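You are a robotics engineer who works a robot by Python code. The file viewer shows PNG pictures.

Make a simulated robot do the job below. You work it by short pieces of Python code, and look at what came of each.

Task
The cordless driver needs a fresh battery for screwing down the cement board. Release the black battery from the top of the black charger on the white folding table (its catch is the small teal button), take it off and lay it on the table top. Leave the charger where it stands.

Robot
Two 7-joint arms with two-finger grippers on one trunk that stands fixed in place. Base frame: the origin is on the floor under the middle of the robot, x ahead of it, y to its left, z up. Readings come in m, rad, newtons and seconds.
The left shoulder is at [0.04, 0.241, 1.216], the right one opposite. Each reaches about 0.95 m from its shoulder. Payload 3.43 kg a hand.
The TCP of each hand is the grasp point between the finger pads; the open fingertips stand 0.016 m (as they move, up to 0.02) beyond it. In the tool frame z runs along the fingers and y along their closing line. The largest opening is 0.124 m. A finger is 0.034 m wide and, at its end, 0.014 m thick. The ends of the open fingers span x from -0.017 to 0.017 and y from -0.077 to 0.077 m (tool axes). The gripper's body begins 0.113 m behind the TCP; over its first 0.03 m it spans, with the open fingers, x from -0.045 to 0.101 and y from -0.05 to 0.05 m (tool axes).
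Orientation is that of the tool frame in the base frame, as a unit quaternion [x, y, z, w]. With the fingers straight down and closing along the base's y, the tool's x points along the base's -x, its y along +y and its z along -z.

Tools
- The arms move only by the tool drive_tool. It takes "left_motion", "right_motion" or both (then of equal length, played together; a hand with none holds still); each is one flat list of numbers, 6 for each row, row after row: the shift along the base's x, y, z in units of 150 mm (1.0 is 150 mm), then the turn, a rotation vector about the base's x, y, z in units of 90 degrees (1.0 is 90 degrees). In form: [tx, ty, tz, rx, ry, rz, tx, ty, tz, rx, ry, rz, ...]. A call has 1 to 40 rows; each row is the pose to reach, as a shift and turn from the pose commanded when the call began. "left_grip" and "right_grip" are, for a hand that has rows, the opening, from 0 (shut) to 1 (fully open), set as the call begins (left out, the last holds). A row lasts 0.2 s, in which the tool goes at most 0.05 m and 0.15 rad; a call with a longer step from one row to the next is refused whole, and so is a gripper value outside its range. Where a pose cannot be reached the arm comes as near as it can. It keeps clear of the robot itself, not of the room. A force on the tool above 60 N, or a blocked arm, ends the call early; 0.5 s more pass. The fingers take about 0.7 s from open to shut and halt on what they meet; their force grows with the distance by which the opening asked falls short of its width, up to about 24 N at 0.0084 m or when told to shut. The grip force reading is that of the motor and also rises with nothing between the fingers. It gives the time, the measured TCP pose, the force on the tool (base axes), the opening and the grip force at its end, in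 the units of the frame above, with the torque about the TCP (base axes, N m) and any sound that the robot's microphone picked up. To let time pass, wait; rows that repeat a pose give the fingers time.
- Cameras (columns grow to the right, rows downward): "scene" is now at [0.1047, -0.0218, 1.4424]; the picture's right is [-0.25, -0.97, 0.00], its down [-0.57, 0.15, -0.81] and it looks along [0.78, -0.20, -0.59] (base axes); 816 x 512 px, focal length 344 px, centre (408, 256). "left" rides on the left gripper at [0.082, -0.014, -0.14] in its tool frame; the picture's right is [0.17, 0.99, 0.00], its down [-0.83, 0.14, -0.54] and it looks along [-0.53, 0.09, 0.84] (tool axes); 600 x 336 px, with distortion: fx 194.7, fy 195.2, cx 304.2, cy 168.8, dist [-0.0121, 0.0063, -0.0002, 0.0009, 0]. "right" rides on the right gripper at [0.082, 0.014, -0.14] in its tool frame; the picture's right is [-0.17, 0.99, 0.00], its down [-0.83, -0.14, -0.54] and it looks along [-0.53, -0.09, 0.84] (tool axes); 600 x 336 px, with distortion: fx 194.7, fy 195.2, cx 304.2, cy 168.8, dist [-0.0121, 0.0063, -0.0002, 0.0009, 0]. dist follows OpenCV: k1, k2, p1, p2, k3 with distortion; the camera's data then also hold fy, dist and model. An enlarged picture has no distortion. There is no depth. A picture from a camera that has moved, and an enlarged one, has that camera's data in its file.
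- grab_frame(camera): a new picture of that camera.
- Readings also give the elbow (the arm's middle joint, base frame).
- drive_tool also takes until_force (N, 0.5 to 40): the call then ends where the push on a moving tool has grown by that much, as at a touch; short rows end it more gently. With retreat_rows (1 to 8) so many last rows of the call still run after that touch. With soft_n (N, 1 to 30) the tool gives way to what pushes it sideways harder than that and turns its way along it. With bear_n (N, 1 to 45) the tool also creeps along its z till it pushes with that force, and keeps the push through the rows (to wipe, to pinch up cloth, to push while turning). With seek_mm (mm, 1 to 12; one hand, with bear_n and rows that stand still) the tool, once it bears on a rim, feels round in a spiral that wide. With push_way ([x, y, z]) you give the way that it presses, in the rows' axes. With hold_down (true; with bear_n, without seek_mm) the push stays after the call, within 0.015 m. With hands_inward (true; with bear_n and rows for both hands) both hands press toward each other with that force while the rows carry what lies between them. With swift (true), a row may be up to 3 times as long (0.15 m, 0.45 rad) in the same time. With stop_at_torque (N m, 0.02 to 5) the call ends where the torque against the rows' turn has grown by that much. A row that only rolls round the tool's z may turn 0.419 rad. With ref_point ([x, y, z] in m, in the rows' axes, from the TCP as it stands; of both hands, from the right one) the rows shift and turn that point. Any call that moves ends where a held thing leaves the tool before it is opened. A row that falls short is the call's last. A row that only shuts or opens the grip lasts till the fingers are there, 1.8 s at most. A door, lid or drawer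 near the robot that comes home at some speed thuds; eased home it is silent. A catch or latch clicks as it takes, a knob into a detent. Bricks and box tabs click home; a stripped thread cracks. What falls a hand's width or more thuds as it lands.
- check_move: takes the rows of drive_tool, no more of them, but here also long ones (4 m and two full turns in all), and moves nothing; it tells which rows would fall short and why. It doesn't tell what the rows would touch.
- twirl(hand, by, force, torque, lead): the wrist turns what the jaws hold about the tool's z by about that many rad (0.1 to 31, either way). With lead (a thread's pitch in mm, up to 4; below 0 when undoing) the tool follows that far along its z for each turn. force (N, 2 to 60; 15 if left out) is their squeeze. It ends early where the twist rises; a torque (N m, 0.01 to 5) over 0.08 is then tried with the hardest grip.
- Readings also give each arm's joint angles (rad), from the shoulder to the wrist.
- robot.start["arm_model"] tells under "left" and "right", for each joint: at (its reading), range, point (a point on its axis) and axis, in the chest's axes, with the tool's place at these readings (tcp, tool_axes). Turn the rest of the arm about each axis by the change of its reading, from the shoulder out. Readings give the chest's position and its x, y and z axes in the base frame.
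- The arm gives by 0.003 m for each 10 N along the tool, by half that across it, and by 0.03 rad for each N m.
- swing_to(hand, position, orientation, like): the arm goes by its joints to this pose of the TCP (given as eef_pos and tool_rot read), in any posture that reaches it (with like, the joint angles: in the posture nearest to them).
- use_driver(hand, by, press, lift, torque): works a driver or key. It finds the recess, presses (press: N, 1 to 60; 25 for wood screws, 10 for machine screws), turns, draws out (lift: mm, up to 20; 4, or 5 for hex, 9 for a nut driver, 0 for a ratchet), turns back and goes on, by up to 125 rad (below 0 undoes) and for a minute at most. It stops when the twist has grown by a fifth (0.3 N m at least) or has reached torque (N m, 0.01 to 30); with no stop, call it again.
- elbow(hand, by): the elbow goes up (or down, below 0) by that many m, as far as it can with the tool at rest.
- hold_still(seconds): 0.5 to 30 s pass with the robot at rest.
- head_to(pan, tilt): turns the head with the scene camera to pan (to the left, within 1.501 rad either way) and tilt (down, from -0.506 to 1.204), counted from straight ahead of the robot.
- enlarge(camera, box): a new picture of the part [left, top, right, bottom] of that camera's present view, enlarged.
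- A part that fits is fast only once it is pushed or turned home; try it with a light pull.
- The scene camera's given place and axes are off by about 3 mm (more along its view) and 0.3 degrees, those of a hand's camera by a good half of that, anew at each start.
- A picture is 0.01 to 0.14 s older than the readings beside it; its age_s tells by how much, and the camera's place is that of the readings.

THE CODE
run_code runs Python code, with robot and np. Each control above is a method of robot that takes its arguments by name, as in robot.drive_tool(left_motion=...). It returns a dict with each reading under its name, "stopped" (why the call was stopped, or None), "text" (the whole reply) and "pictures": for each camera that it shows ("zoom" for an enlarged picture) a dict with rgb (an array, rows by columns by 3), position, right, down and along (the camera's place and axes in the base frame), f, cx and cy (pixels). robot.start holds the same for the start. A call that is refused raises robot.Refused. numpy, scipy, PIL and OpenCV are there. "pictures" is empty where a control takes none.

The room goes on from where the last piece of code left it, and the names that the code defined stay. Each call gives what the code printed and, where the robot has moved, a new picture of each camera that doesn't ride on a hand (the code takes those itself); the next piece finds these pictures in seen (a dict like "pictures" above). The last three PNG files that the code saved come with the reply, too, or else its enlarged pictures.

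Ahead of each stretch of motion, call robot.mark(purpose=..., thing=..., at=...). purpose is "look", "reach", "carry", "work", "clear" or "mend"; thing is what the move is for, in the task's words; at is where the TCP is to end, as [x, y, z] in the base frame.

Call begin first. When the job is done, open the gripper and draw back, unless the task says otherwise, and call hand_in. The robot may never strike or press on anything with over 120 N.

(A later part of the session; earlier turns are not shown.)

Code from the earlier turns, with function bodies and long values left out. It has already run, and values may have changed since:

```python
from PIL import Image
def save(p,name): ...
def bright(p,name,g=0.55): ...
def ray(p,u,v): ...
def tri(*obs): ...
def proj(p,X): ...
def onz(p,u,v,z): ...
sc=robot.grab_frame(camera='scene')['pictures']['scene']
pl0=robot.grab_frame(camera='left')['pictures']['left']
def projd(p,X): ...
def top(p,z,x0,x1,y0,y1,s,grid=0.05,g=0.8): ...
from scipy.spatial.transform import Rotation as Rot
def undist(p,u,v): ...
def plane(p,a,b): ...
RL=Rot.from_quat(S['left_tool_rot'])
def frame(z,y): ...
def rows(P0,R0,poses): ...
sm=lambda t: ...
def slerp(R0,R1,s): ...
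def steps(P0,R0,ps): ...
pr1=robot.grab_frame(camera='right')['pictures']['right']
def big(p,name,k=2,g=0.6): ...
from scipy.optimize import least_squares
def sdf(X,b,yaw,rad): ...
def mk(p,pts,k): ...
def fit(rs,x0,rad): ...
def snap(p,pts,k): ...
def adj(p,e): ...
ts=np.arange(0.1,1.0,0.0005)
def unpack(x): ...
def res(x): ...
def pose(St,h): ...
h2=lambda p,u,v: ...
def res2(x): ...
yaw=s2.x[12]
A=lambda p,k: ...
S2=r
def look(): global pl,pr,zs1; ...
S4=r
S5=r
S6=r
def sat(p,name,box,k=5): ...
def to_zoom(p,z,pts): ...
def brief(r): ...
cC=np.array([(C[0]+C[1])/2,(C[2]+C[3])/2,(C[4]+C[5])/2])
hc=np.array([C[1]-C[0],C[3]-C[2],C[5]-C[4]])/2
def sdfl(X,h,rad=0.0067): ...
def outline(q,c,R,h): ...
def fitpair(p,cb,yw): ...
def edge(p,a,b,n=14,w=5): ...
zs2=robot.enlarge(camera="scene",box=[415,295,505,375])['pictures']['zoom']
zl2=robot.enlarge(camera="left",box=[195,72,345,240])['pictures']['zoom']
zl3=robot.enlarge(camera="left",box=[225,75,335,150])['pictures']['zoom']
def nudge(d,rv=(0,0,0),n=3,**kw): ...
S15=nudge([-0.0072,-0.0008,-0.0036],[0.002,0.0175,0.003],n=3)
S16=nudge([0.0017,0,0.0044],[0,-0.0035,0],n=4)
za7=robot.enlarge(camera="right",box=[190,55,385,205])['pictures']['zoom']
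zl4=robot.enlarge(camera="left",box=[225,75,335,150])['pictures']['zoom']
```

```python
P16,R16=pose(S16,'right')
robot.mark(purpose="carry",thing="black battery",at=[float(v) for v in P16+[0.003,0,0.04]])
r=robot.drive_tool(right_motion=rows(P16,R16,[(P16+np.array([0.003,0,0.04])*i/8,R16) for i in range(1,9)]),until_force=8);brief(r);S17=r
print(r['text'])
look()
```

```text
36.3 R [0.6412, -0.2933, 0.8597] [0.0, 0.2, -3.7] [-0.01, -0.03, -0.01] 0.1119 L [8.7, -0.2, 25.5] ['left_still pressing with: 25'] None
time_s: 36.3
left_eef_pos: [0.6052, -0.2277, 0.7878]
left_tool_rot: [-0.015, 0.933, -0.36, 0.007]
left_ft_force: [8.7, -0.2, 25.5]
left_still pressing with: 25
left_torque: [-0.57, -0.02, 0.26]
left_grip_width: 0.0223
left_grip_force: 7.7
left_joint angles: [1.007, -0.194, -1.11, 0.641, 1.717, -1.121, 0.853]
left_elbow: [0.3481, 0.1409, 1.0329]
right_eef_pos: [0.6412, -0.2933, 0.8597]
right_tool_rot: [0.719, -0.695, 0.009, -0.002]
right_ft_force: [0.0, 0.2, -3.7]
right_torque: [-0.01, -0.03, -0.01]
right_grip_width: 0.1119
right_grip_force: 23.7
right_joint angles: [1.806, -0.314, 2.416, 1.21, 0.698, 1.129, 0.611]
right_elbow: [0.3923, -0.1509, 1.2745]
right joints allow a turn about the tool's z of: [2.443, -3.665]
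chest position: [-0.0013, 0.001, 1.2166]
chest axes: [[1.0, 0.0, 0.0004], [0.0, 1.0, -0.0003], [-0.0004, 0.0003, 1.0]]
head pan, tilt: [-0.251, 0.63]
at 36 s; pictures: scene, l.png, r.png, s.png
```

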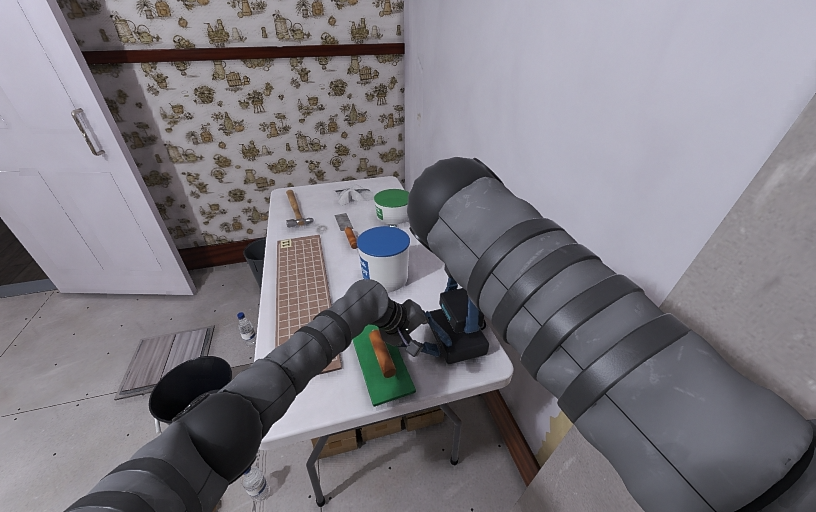

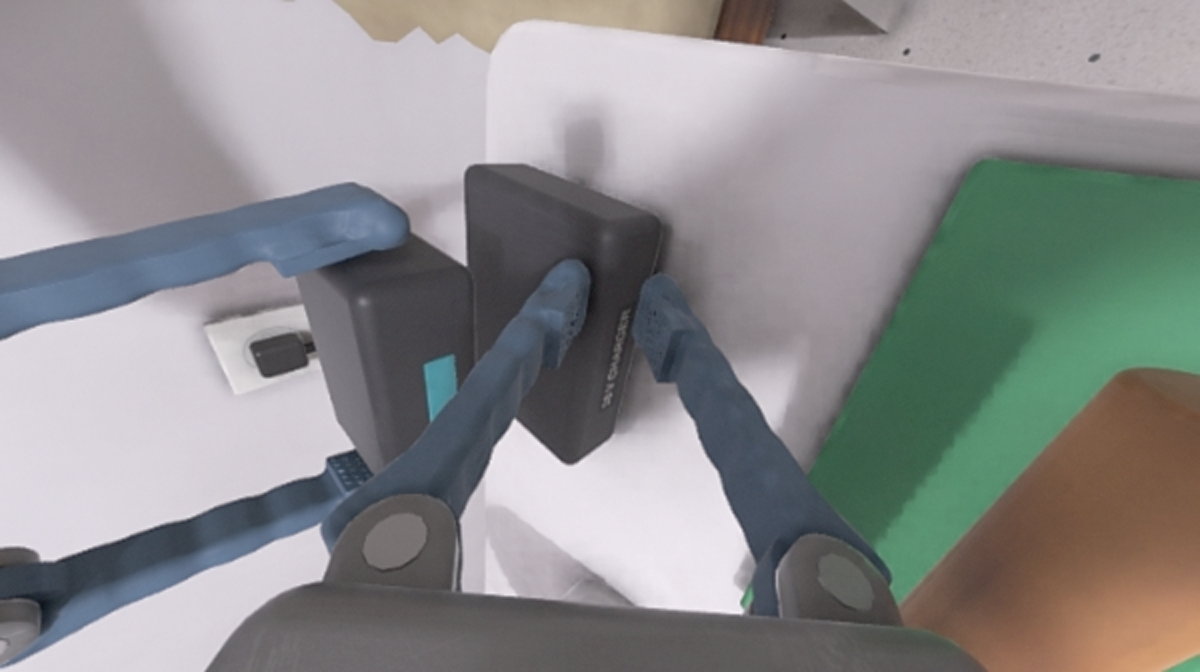

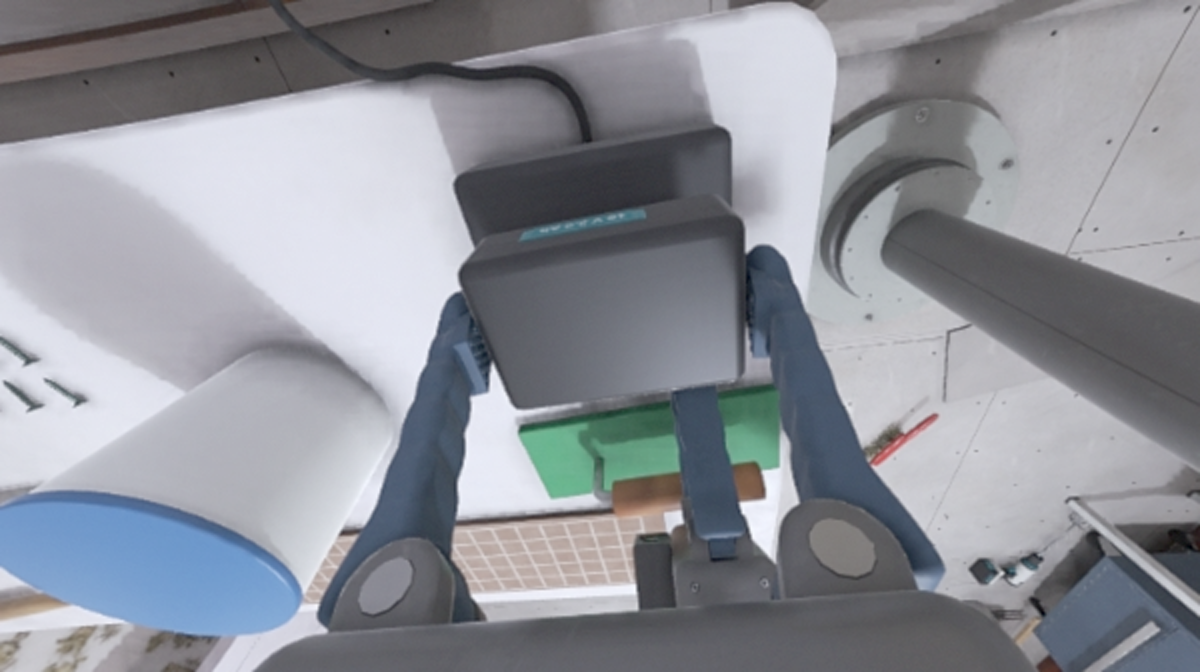

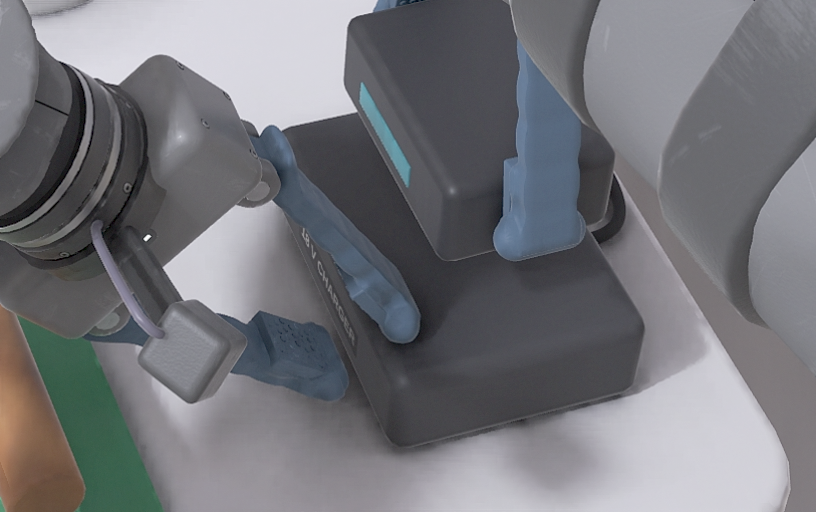

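```python
aL,aR=A(pl,'L'),A(pr,'R')
zg=robot.enlarge(camera="scene",box=[340,305,500,415])['pictures']['zoom'];bright(zg,'s.png',0.7)
print('float near right',tri((aL,*h2(pl,980,160)),(A(pr1,'R'),*h2(pr1,752,357)),(A(sc,'S'),415,391)))
print('float far right',tri((aR,*h2(pr,519,431)),(A(pl0,'L'),*undist(pl0,282,209)),(A(sc,'S'),386,320)))
print('float edge',[onz(aL,*h2(pl,u,v),0.741) for u,v in [(972,170),(893,315),(815,465)]],[onz(A(pr1,'R'),*h2(pr1,u,v),0.741) for u,v in [(512,405),(745,354)]])
print('charger side',[onz(aL,*h2(pl,u,v),0.743) for u,v in [(661,235),(612,432)]])
Image.fromarray(top(aL,0.741,0.48,0.82,-0.40,0.0,0.0005)).save('l.png')
```

```text
float near right (array([ 0.5215, -0.149 ,  0.7476]), [0.0011, 0.0017, 0.0021])
float far right (array([ 0.7486, -0.1266,  0.7486]), [0.0004, 0.0019, 0.0019])
float edge [array([ 0.5248, -0.1503,  0.741 ]), array([ 0.5712, -0.1457,  0.741 ]), array([ 0.6444, -0.1372,  0.741 ])] [array([ 0.746 , -0.1247,  0.741 ]), array([ 0.5241, -0.1492,  0.741 ])]
charger side [array([ 0.5797, -0.2432,  0.743 ]), array([ 0.7132, -0.2393,  0.743 ])]
at 36 s; pictures: s.png, l.png
```

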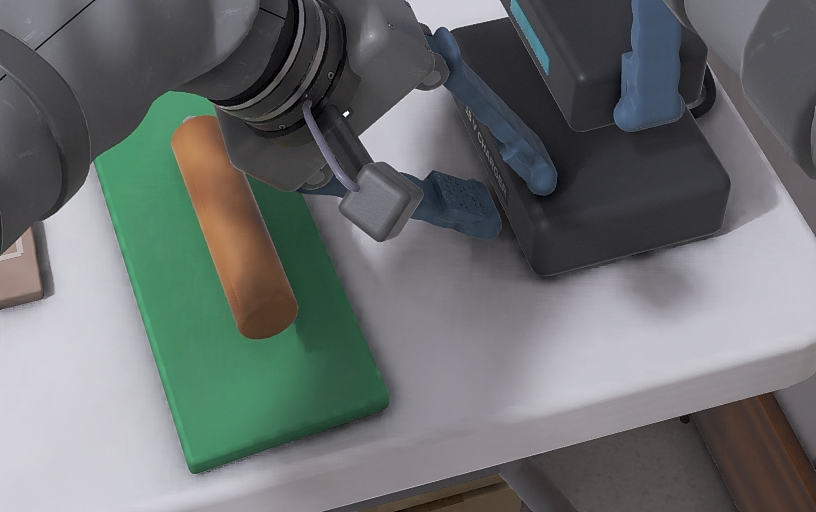

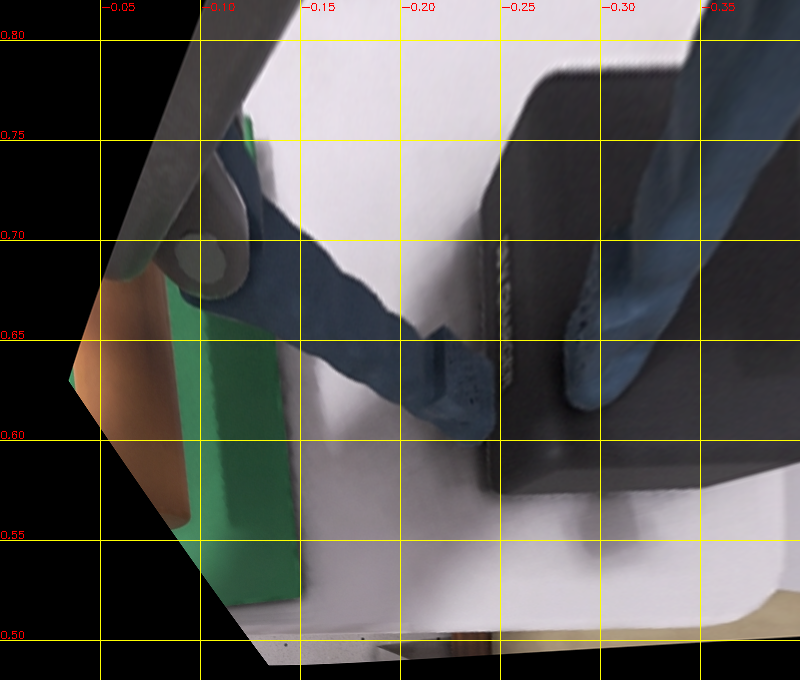

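```python
P17,R17=pose(S17,'right');PL17,RL17=pose(S17,'left');_,R15=pose(S15,'right')
PT=np.array([0.668,-0.187,0.781]);RT=Rot.from_rotvec([0,0,0.025])*R15
PLe=np.array([0.49,0.07,0.96]);N=22
lp=[(PL17+np.array([0,0,0.022])*sm(i/3)+(PLe-PL17-[0,0,0.022])*sm((i-2)/13),slerp(RL17,RL,0.7*sm((i-3)/12))) for i in range(1,N+1)]
rp=[(np.r_[P17[:2]+(PT-P17)[:2]*sm((i-7)/9),P17[2]+(PT-P17)[2]*sm((i-13)/9)],slerp(R17,RT,sm((i-7)/9))) for i in range(1,N+1)]
print(steps(PL17,RL17,lp),steps(P17,R17,rp))
ck=robot.check_move(right_motion=rows(P17,R17,rp),left_motion=rows(PL17,RL17,lp))['text'];print(ck)
if 'every row' in ck:
    robot.mark(purpose="carry",thing="black battery (to the table top)",at=[0.668,-0.187,0.772])
    r=robot.drive_tool(right_motion=rows(P17,R17,rp),left_motion=rows(PL17,RL17,lp));brief(r);S18=r
    if not r['stopped'] and r['right_ft_force'][2]<-2:
        r=robot.drive_tool(right_motion=[v for i in range(1,9) for v in (0,0,-0.002*i/0.15,0,0,0)],until_force=4);brief(r);S19=r
    print(r['text'])
    look()
    zg=robot.enlarge(camera="scene",box=[340,290,500,410])['pictures']['zoom'];bright(zg,'s.png',0.7)
```

```text
(np.float64(0.04062552900364448), 0.07453521708747052) (np.float64(0.018195863785628014), 0.004472210444720877)
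every row is in reach
41.9 R [0.6691, -0.1871, 0.7811] [-0.3, -0.5, -3.9] [-0.01, 0.01, 0.04] 0.1119 L [-0.3, 0.3, -0.8] [] None
44.1 R [0.669, -0.1873, 0.7715] [-0.9, 0.6, -1.9] [-0.09, -0.07, -0.05] 0.1119 L [0.4, 0.1, -0.2] [] stopped in row 8 (right hand): the force on the tool changed by as much as was asked; the commanded pose now lies on the row's line, as far along as the tool got
time_s: 44.1
left_eef_pos: [0.4838, 0.0713, 0.945]
left_tool_rot: [0.148, 0.984, -0.095, 0.0]
left_ft_force: [0.4, 0.1, -0.2]
left_torque: [0.03, -0.01, 0.0]
left_grip_width: 0.0188
left_grip_force: 0.1
left_joint angles: [1.347, 0.592, -1.372, 1.861, 2.082, -1.843, 1.529]
left_elbow: [0.3545, 0.421, 1.1517]
right_eef_pos: [0.669, -0.1873, 0.7715]
right_tool_rot: [0.728, -0.686, 0.003, -0.003]
right_ft_force: [-0.9, 0.6, -1.9]
right_torque: [-0.09, -0.07, -0.05]
right_grip_width: 0.1119
right_grip_force: 23.0
right_joint angles: [1.567, -0.37, 2.41, 0.869, 0.646, 1.121, 0.909]
right_elbow: [0.3882, -0.1263, 1.1929]
right joints allow a turn about the tool's z of: [2.094, -3.84]
chest position: [0.001, 0.0007, 1.2158]
chest axes: [[1.0, 0.0, -0.0001], [0.0, 1.0, 0.0], [0.0001, 0.0, 1.0]]
head pan, tilt: [-0.251, 0.63]
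stopped in row 8 (right hand): the force on the tool changed by as much as was asked; the commanded pose now lies on the row's line, as far along as the tool got
at 44 s; pictures: scene, l.png, r.png, s.png
```

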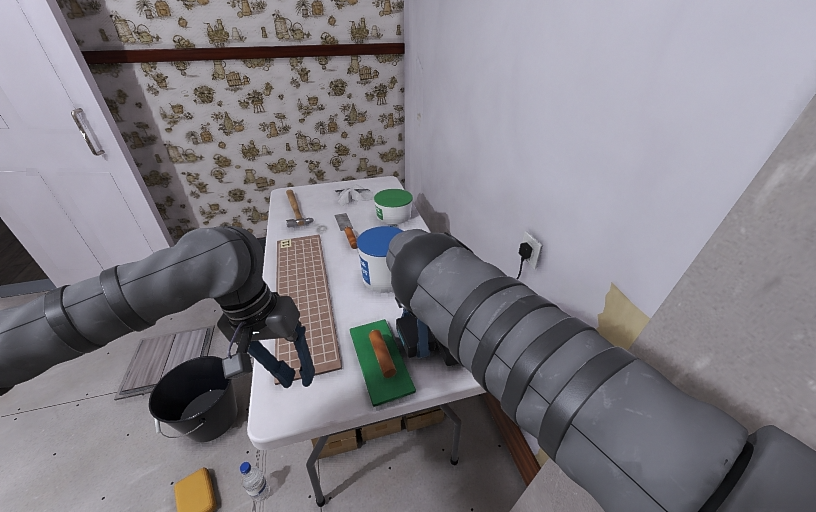

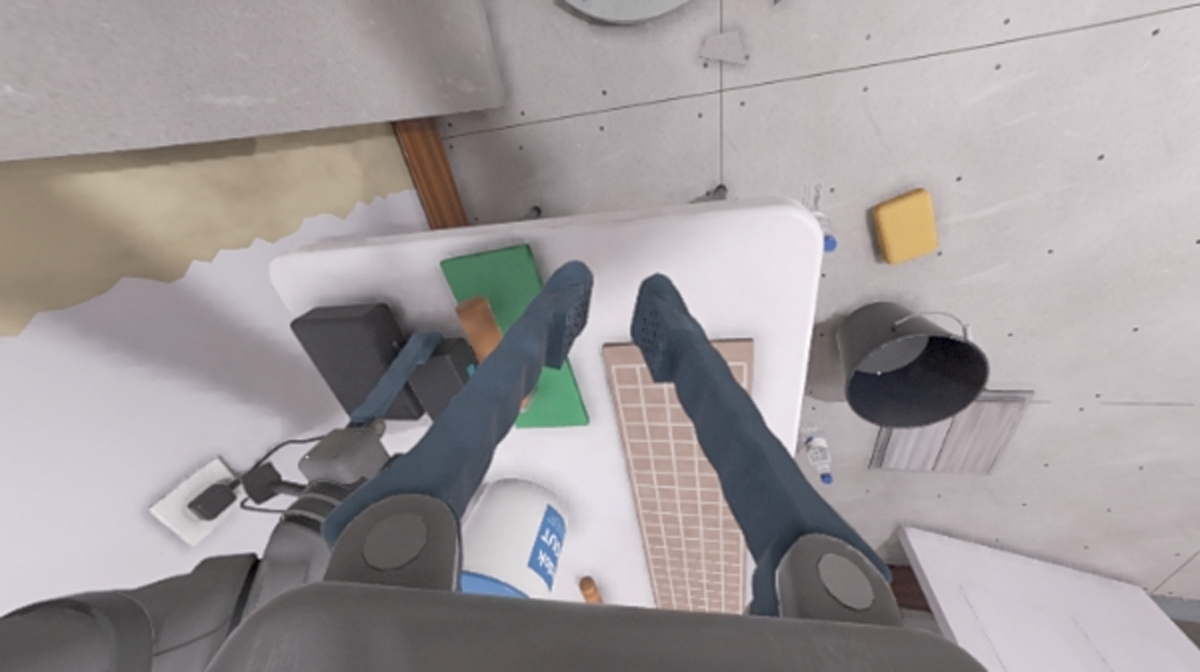

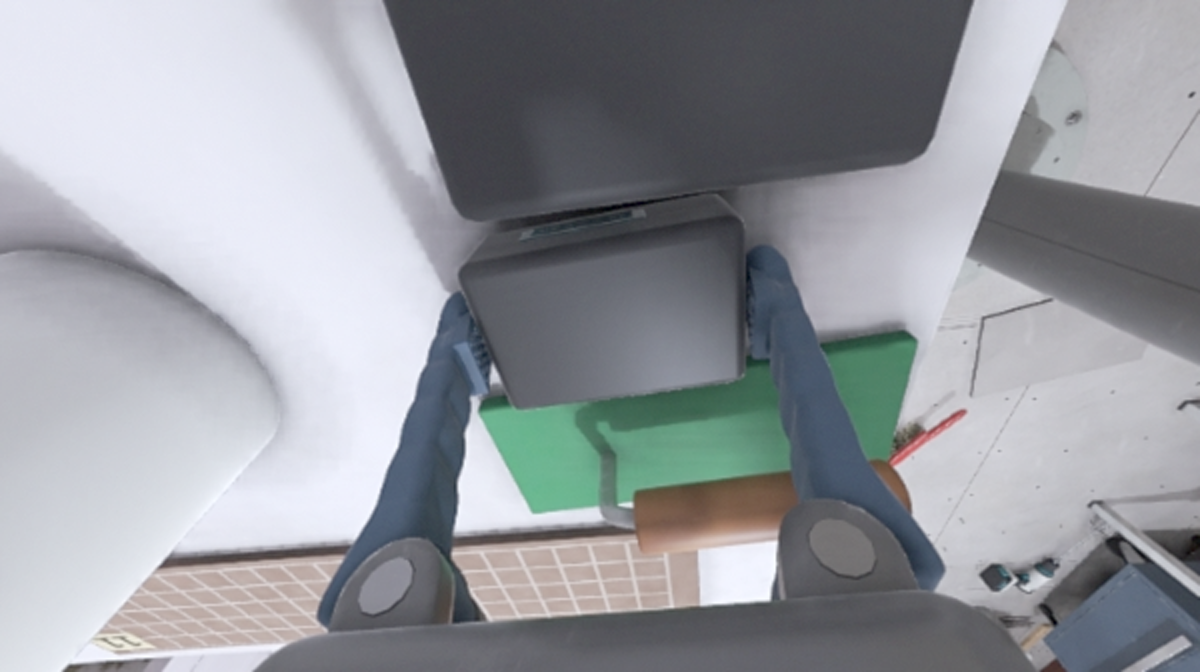

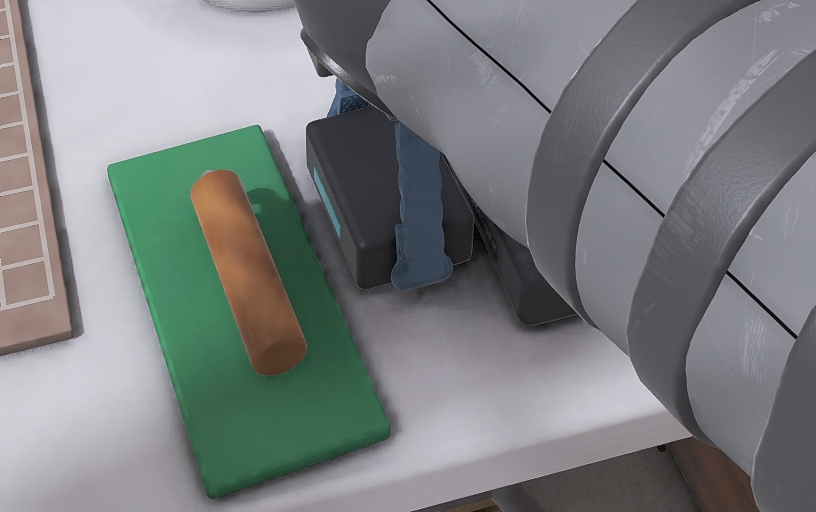

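```python
P19,R19=pose(S19,'right');PE=np.array([0.60,-0.25,0.94]);N=12
rp=[(np.r_[P19[:2]+(PE-P19)[:2]*sm((i-5)/7),P19[2]+(PE-P19)[2]*sm((i-3)/9)],R19) for i in range(1,N+1)]
robot.mark(purpose="clear",thing="black battery",at=[float(v) for v in PE])
r=robot.drive_tool(right_motion=rows(P19,R19,rp),left_motion=[0]*6*N,right_grip=1.0,left_grip=1.0);brief(r);S20=r
look()
zg=robot.enlarge(camera="scene",box=[340,290,500,410])['pictures']['zoom'];bright(zg,'s.png',0.7)
```

```text
47.5 R [0.6316, -0.2234, 0.8886] [-0.4, 0.2, -0.3] [0.0, -0.01, -0.01] 0.1239 L [0.3, -0.1, -0.1] [] None
at 48 s; pictures: scene, l.png, r.png, s.png
```

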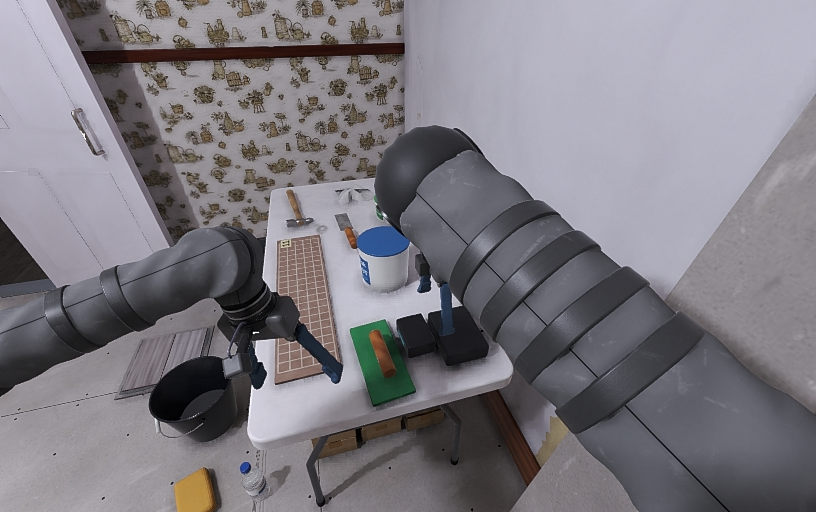

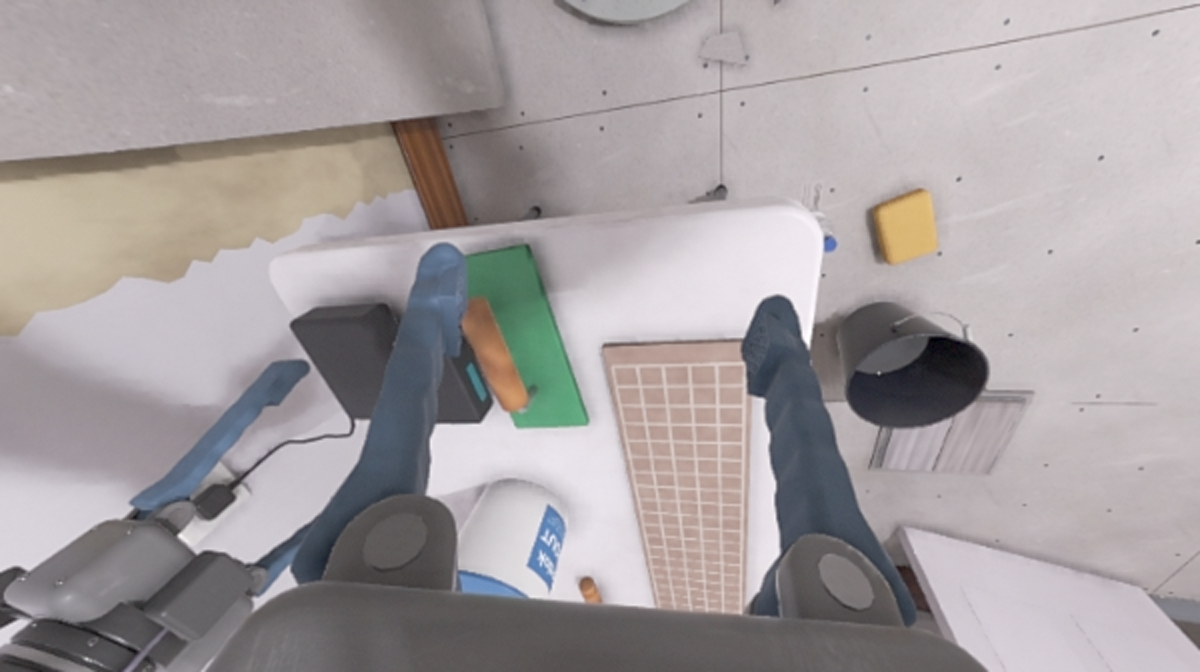

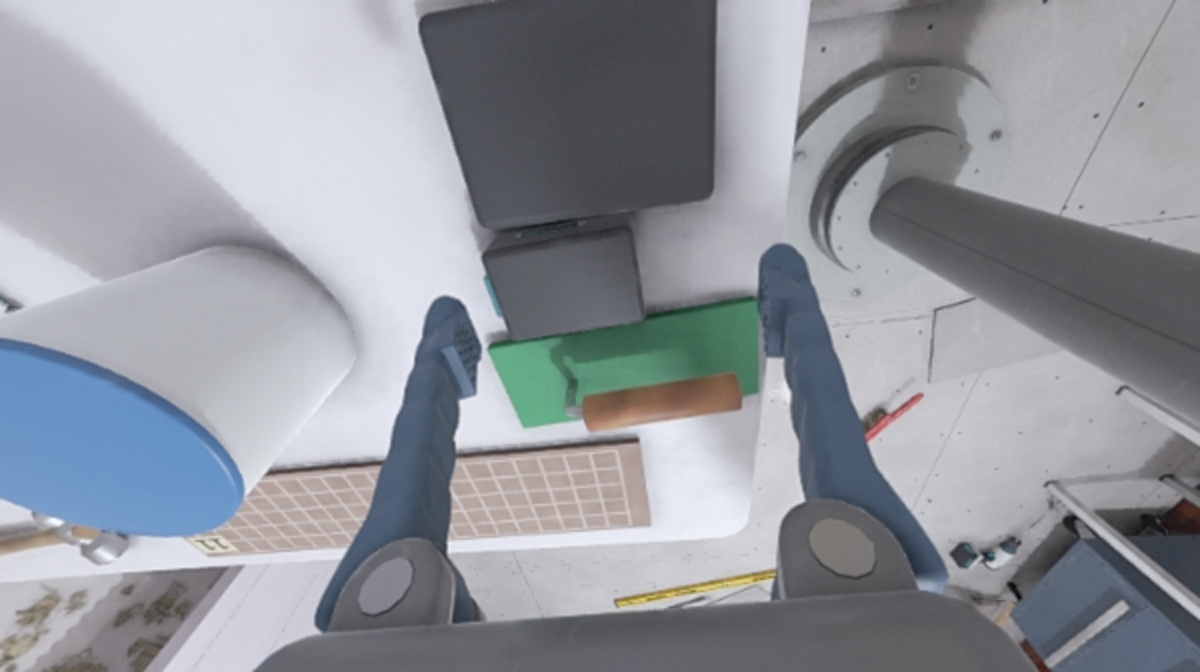

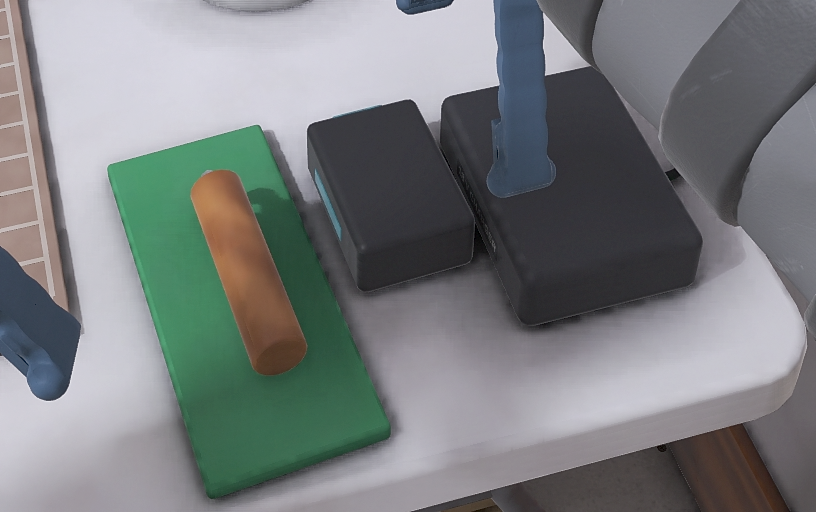

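```python
print(S20['text'])
zs3=robot.enlarge(camera="scene",box=[415,295,505,375])['pictures']['zoom'];bright(zs3,'s.png')
aR=A(pr,'R');pts=[(450,10),(440,100),(470,195),(520,226),(680,203),(715,40),(714,170)]
def f(x):
    b=np.stack([cC+[x[0],x[1],0]-hc,cC+[x[0],x[1],0]+hc],1).ravel()
    return [1000*sdf(o+ts[:,None]*d,b,x[2],0.0067).min() for o,d in [ray(aR,*h2(pr,*p)) for p in pts]]
sx=least_squares(f,[0.011,-0.003,0.03],x_scale=0.003);print('charger shift',sx.x[:2].round(4),'turn deg',np.degrees(sx.x[2]-yaw).round(1),np.round(sx.fun,1))
P20,R20=pose(S20,'right')
print(robot.check_move(right_motion=rows(P20,R20,[(P20+np.array([-0.01,-0.06,0.06])*sm(i/6),R20) for i in range(1,7)]))['text'])
```

```text
time_s: 47.5
left_eef_pos: [0.4838, 0.0714, 0.9449]
left_tool_rot: [0.148, 0.984, -0.095, 0.0]
left_ft_force: [0.3, -0.1, -0.1]
left_torque: [-0.03, 0.0, 0.02]
left_grip_width: 0.124
left_grip_force: 0.0
left_joint angles: [1.347, 0.592, -1.372, 1.859, 2.082, -1.843, 1.527]
left_elbow: [0.3545, 0.421, 1.1517]
right_eef_pos: [0.6316, -0.2234, 0.8886]
right_tool_rot: [0.728, -0.686, 0.003, -0.003]
right_ft_force: [-0.4, 0.2, -0.3]
right_torque: [0.0, -0.01, -0.01]
right_grip_width: 0.1239
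right_grip_force: 0.1
right_joint angles: [1.934, -0.403, 2.562, 1.295, 0.604, 1.091, 0.728]
right_elbow: [0.3717, -0.1129, 1.3095]
right hand out of reach, approached as far as the arm can: row 9 (row 9: the arm would meet the robot's body; short by 0.01 m and 0.0 rad)
left joints allow a turn about the tool's z of: [5.061, -2.269]
right joints allow a turn about the tool's z of: [0.0, -3.665]
chest position: [0.0008, 0.0007, 1.2158]
chest axes: [[1.0, 0.0, 0.0001], [0.0, 1.0, 0.0], [-0.0001, 0.0, 1.0]]
head pan, tilt: [-0.251, 0.63]
charger shift [ 0.0083 -0.002 ] turn deg 0.8 [-0.1 -0.5 -0.4 -0.  -0.1 -0.3 -0.6]
every row is in reach
at 48 s; pictures: scene, s.png
```

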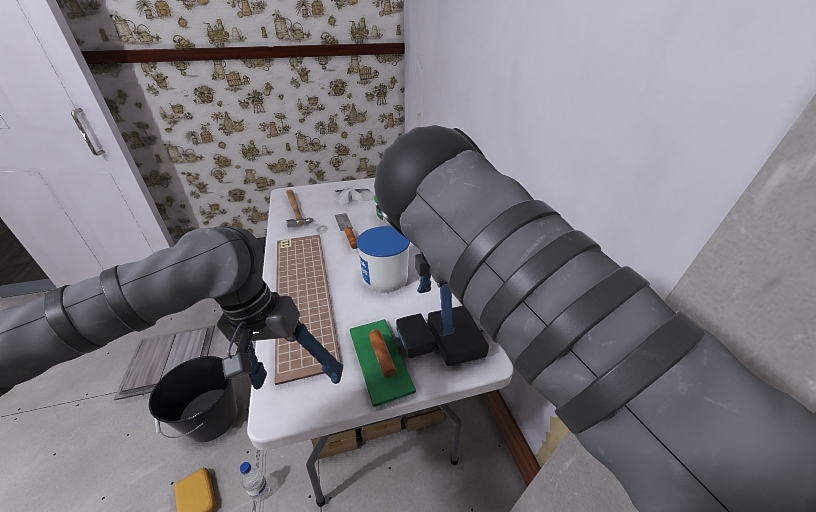

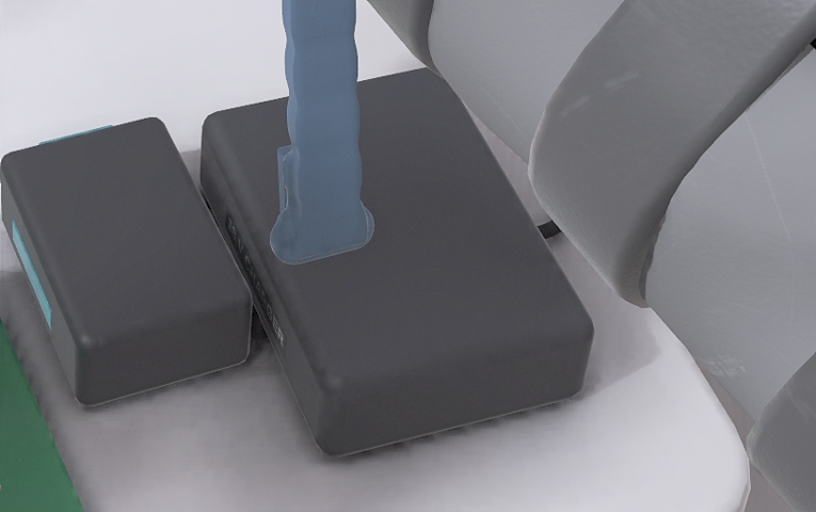

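```python
robot.mark(purpose="clear",thing="black battery",at=[float(v) for v in P20+[-0.01,-0.06,0.06]])
r=robot.drive_tool(right_motion=rows(P20,R20,[(P20+np.array([-0.01,-0.06,0.06])*sm(i/6),R20) for i in range(1,7)]));brief(r)
big(robot.grab_frame(camera='right')['pictures']['right'],'r.png')
bright(robot.enlarge(camera="scene",box=[340,290,500,410])['pictures']['zoom'],'s.png',0.7)
```

```text
49.2 R [0.6186, -0.2811, 0.9481] [-0.4, 0.3, 0.4] [0.01, -0.01, -0.02] 0.1239 L [0.2, -0.5, -1.1] [] None
at 49 s; pictures: scene, r.png, s.png
```

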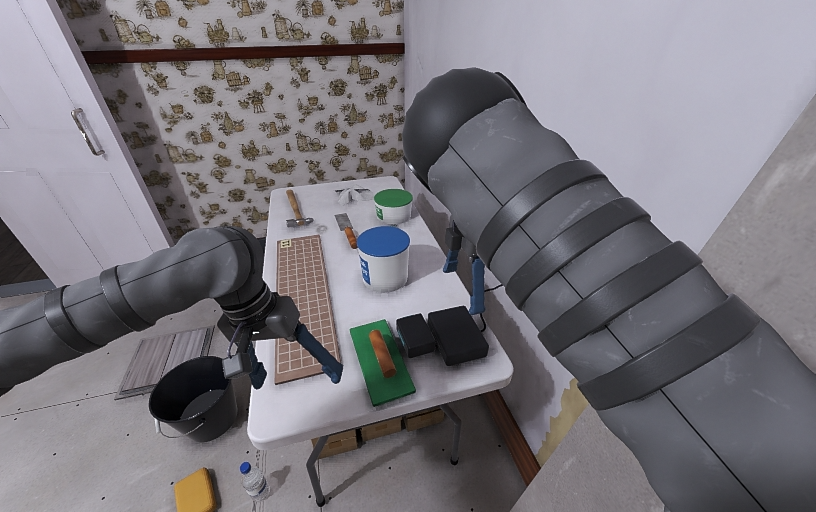

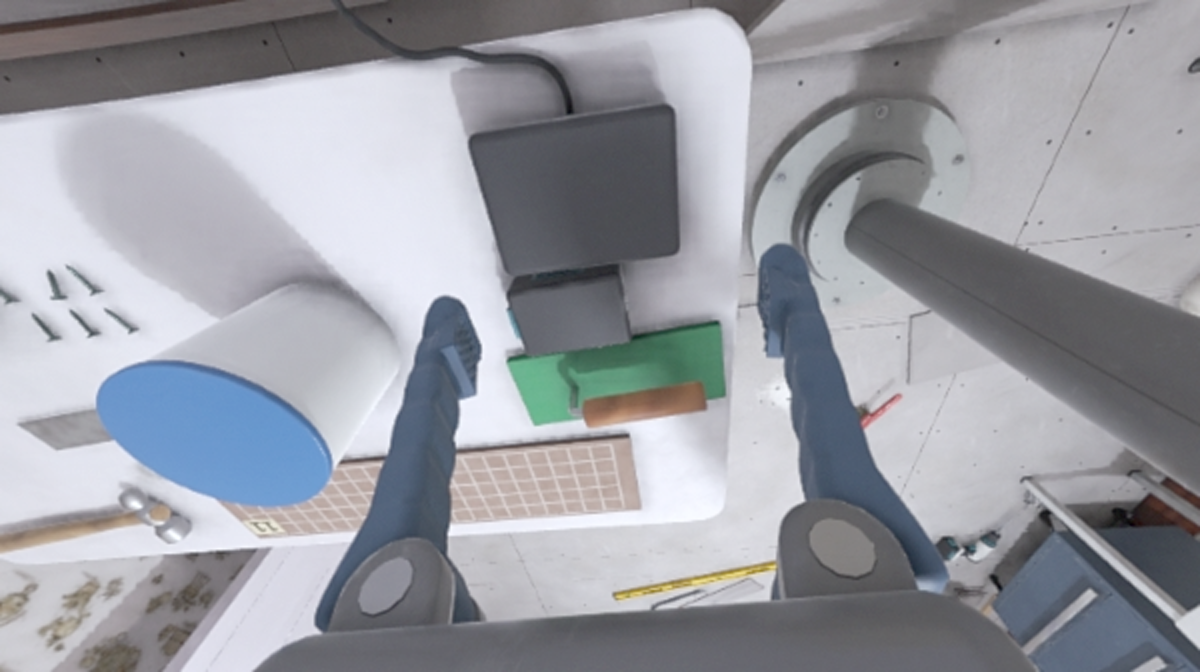

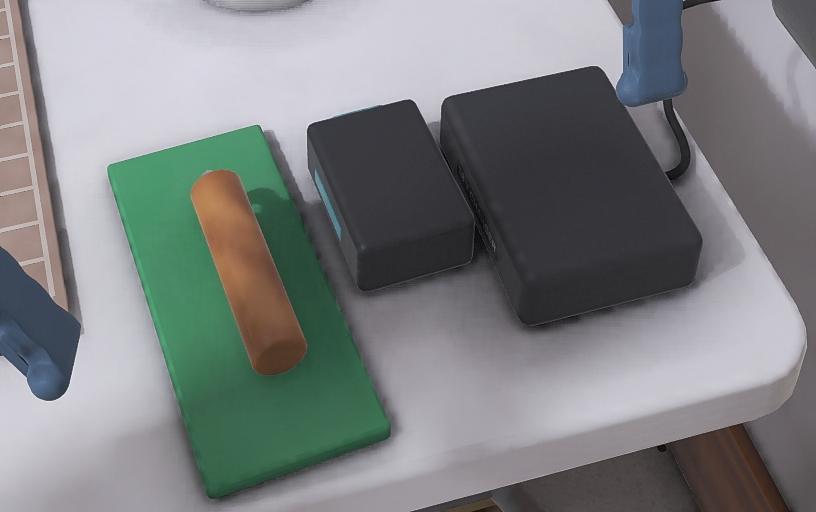

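Request:
hand_in()

```text
Handed in.
```

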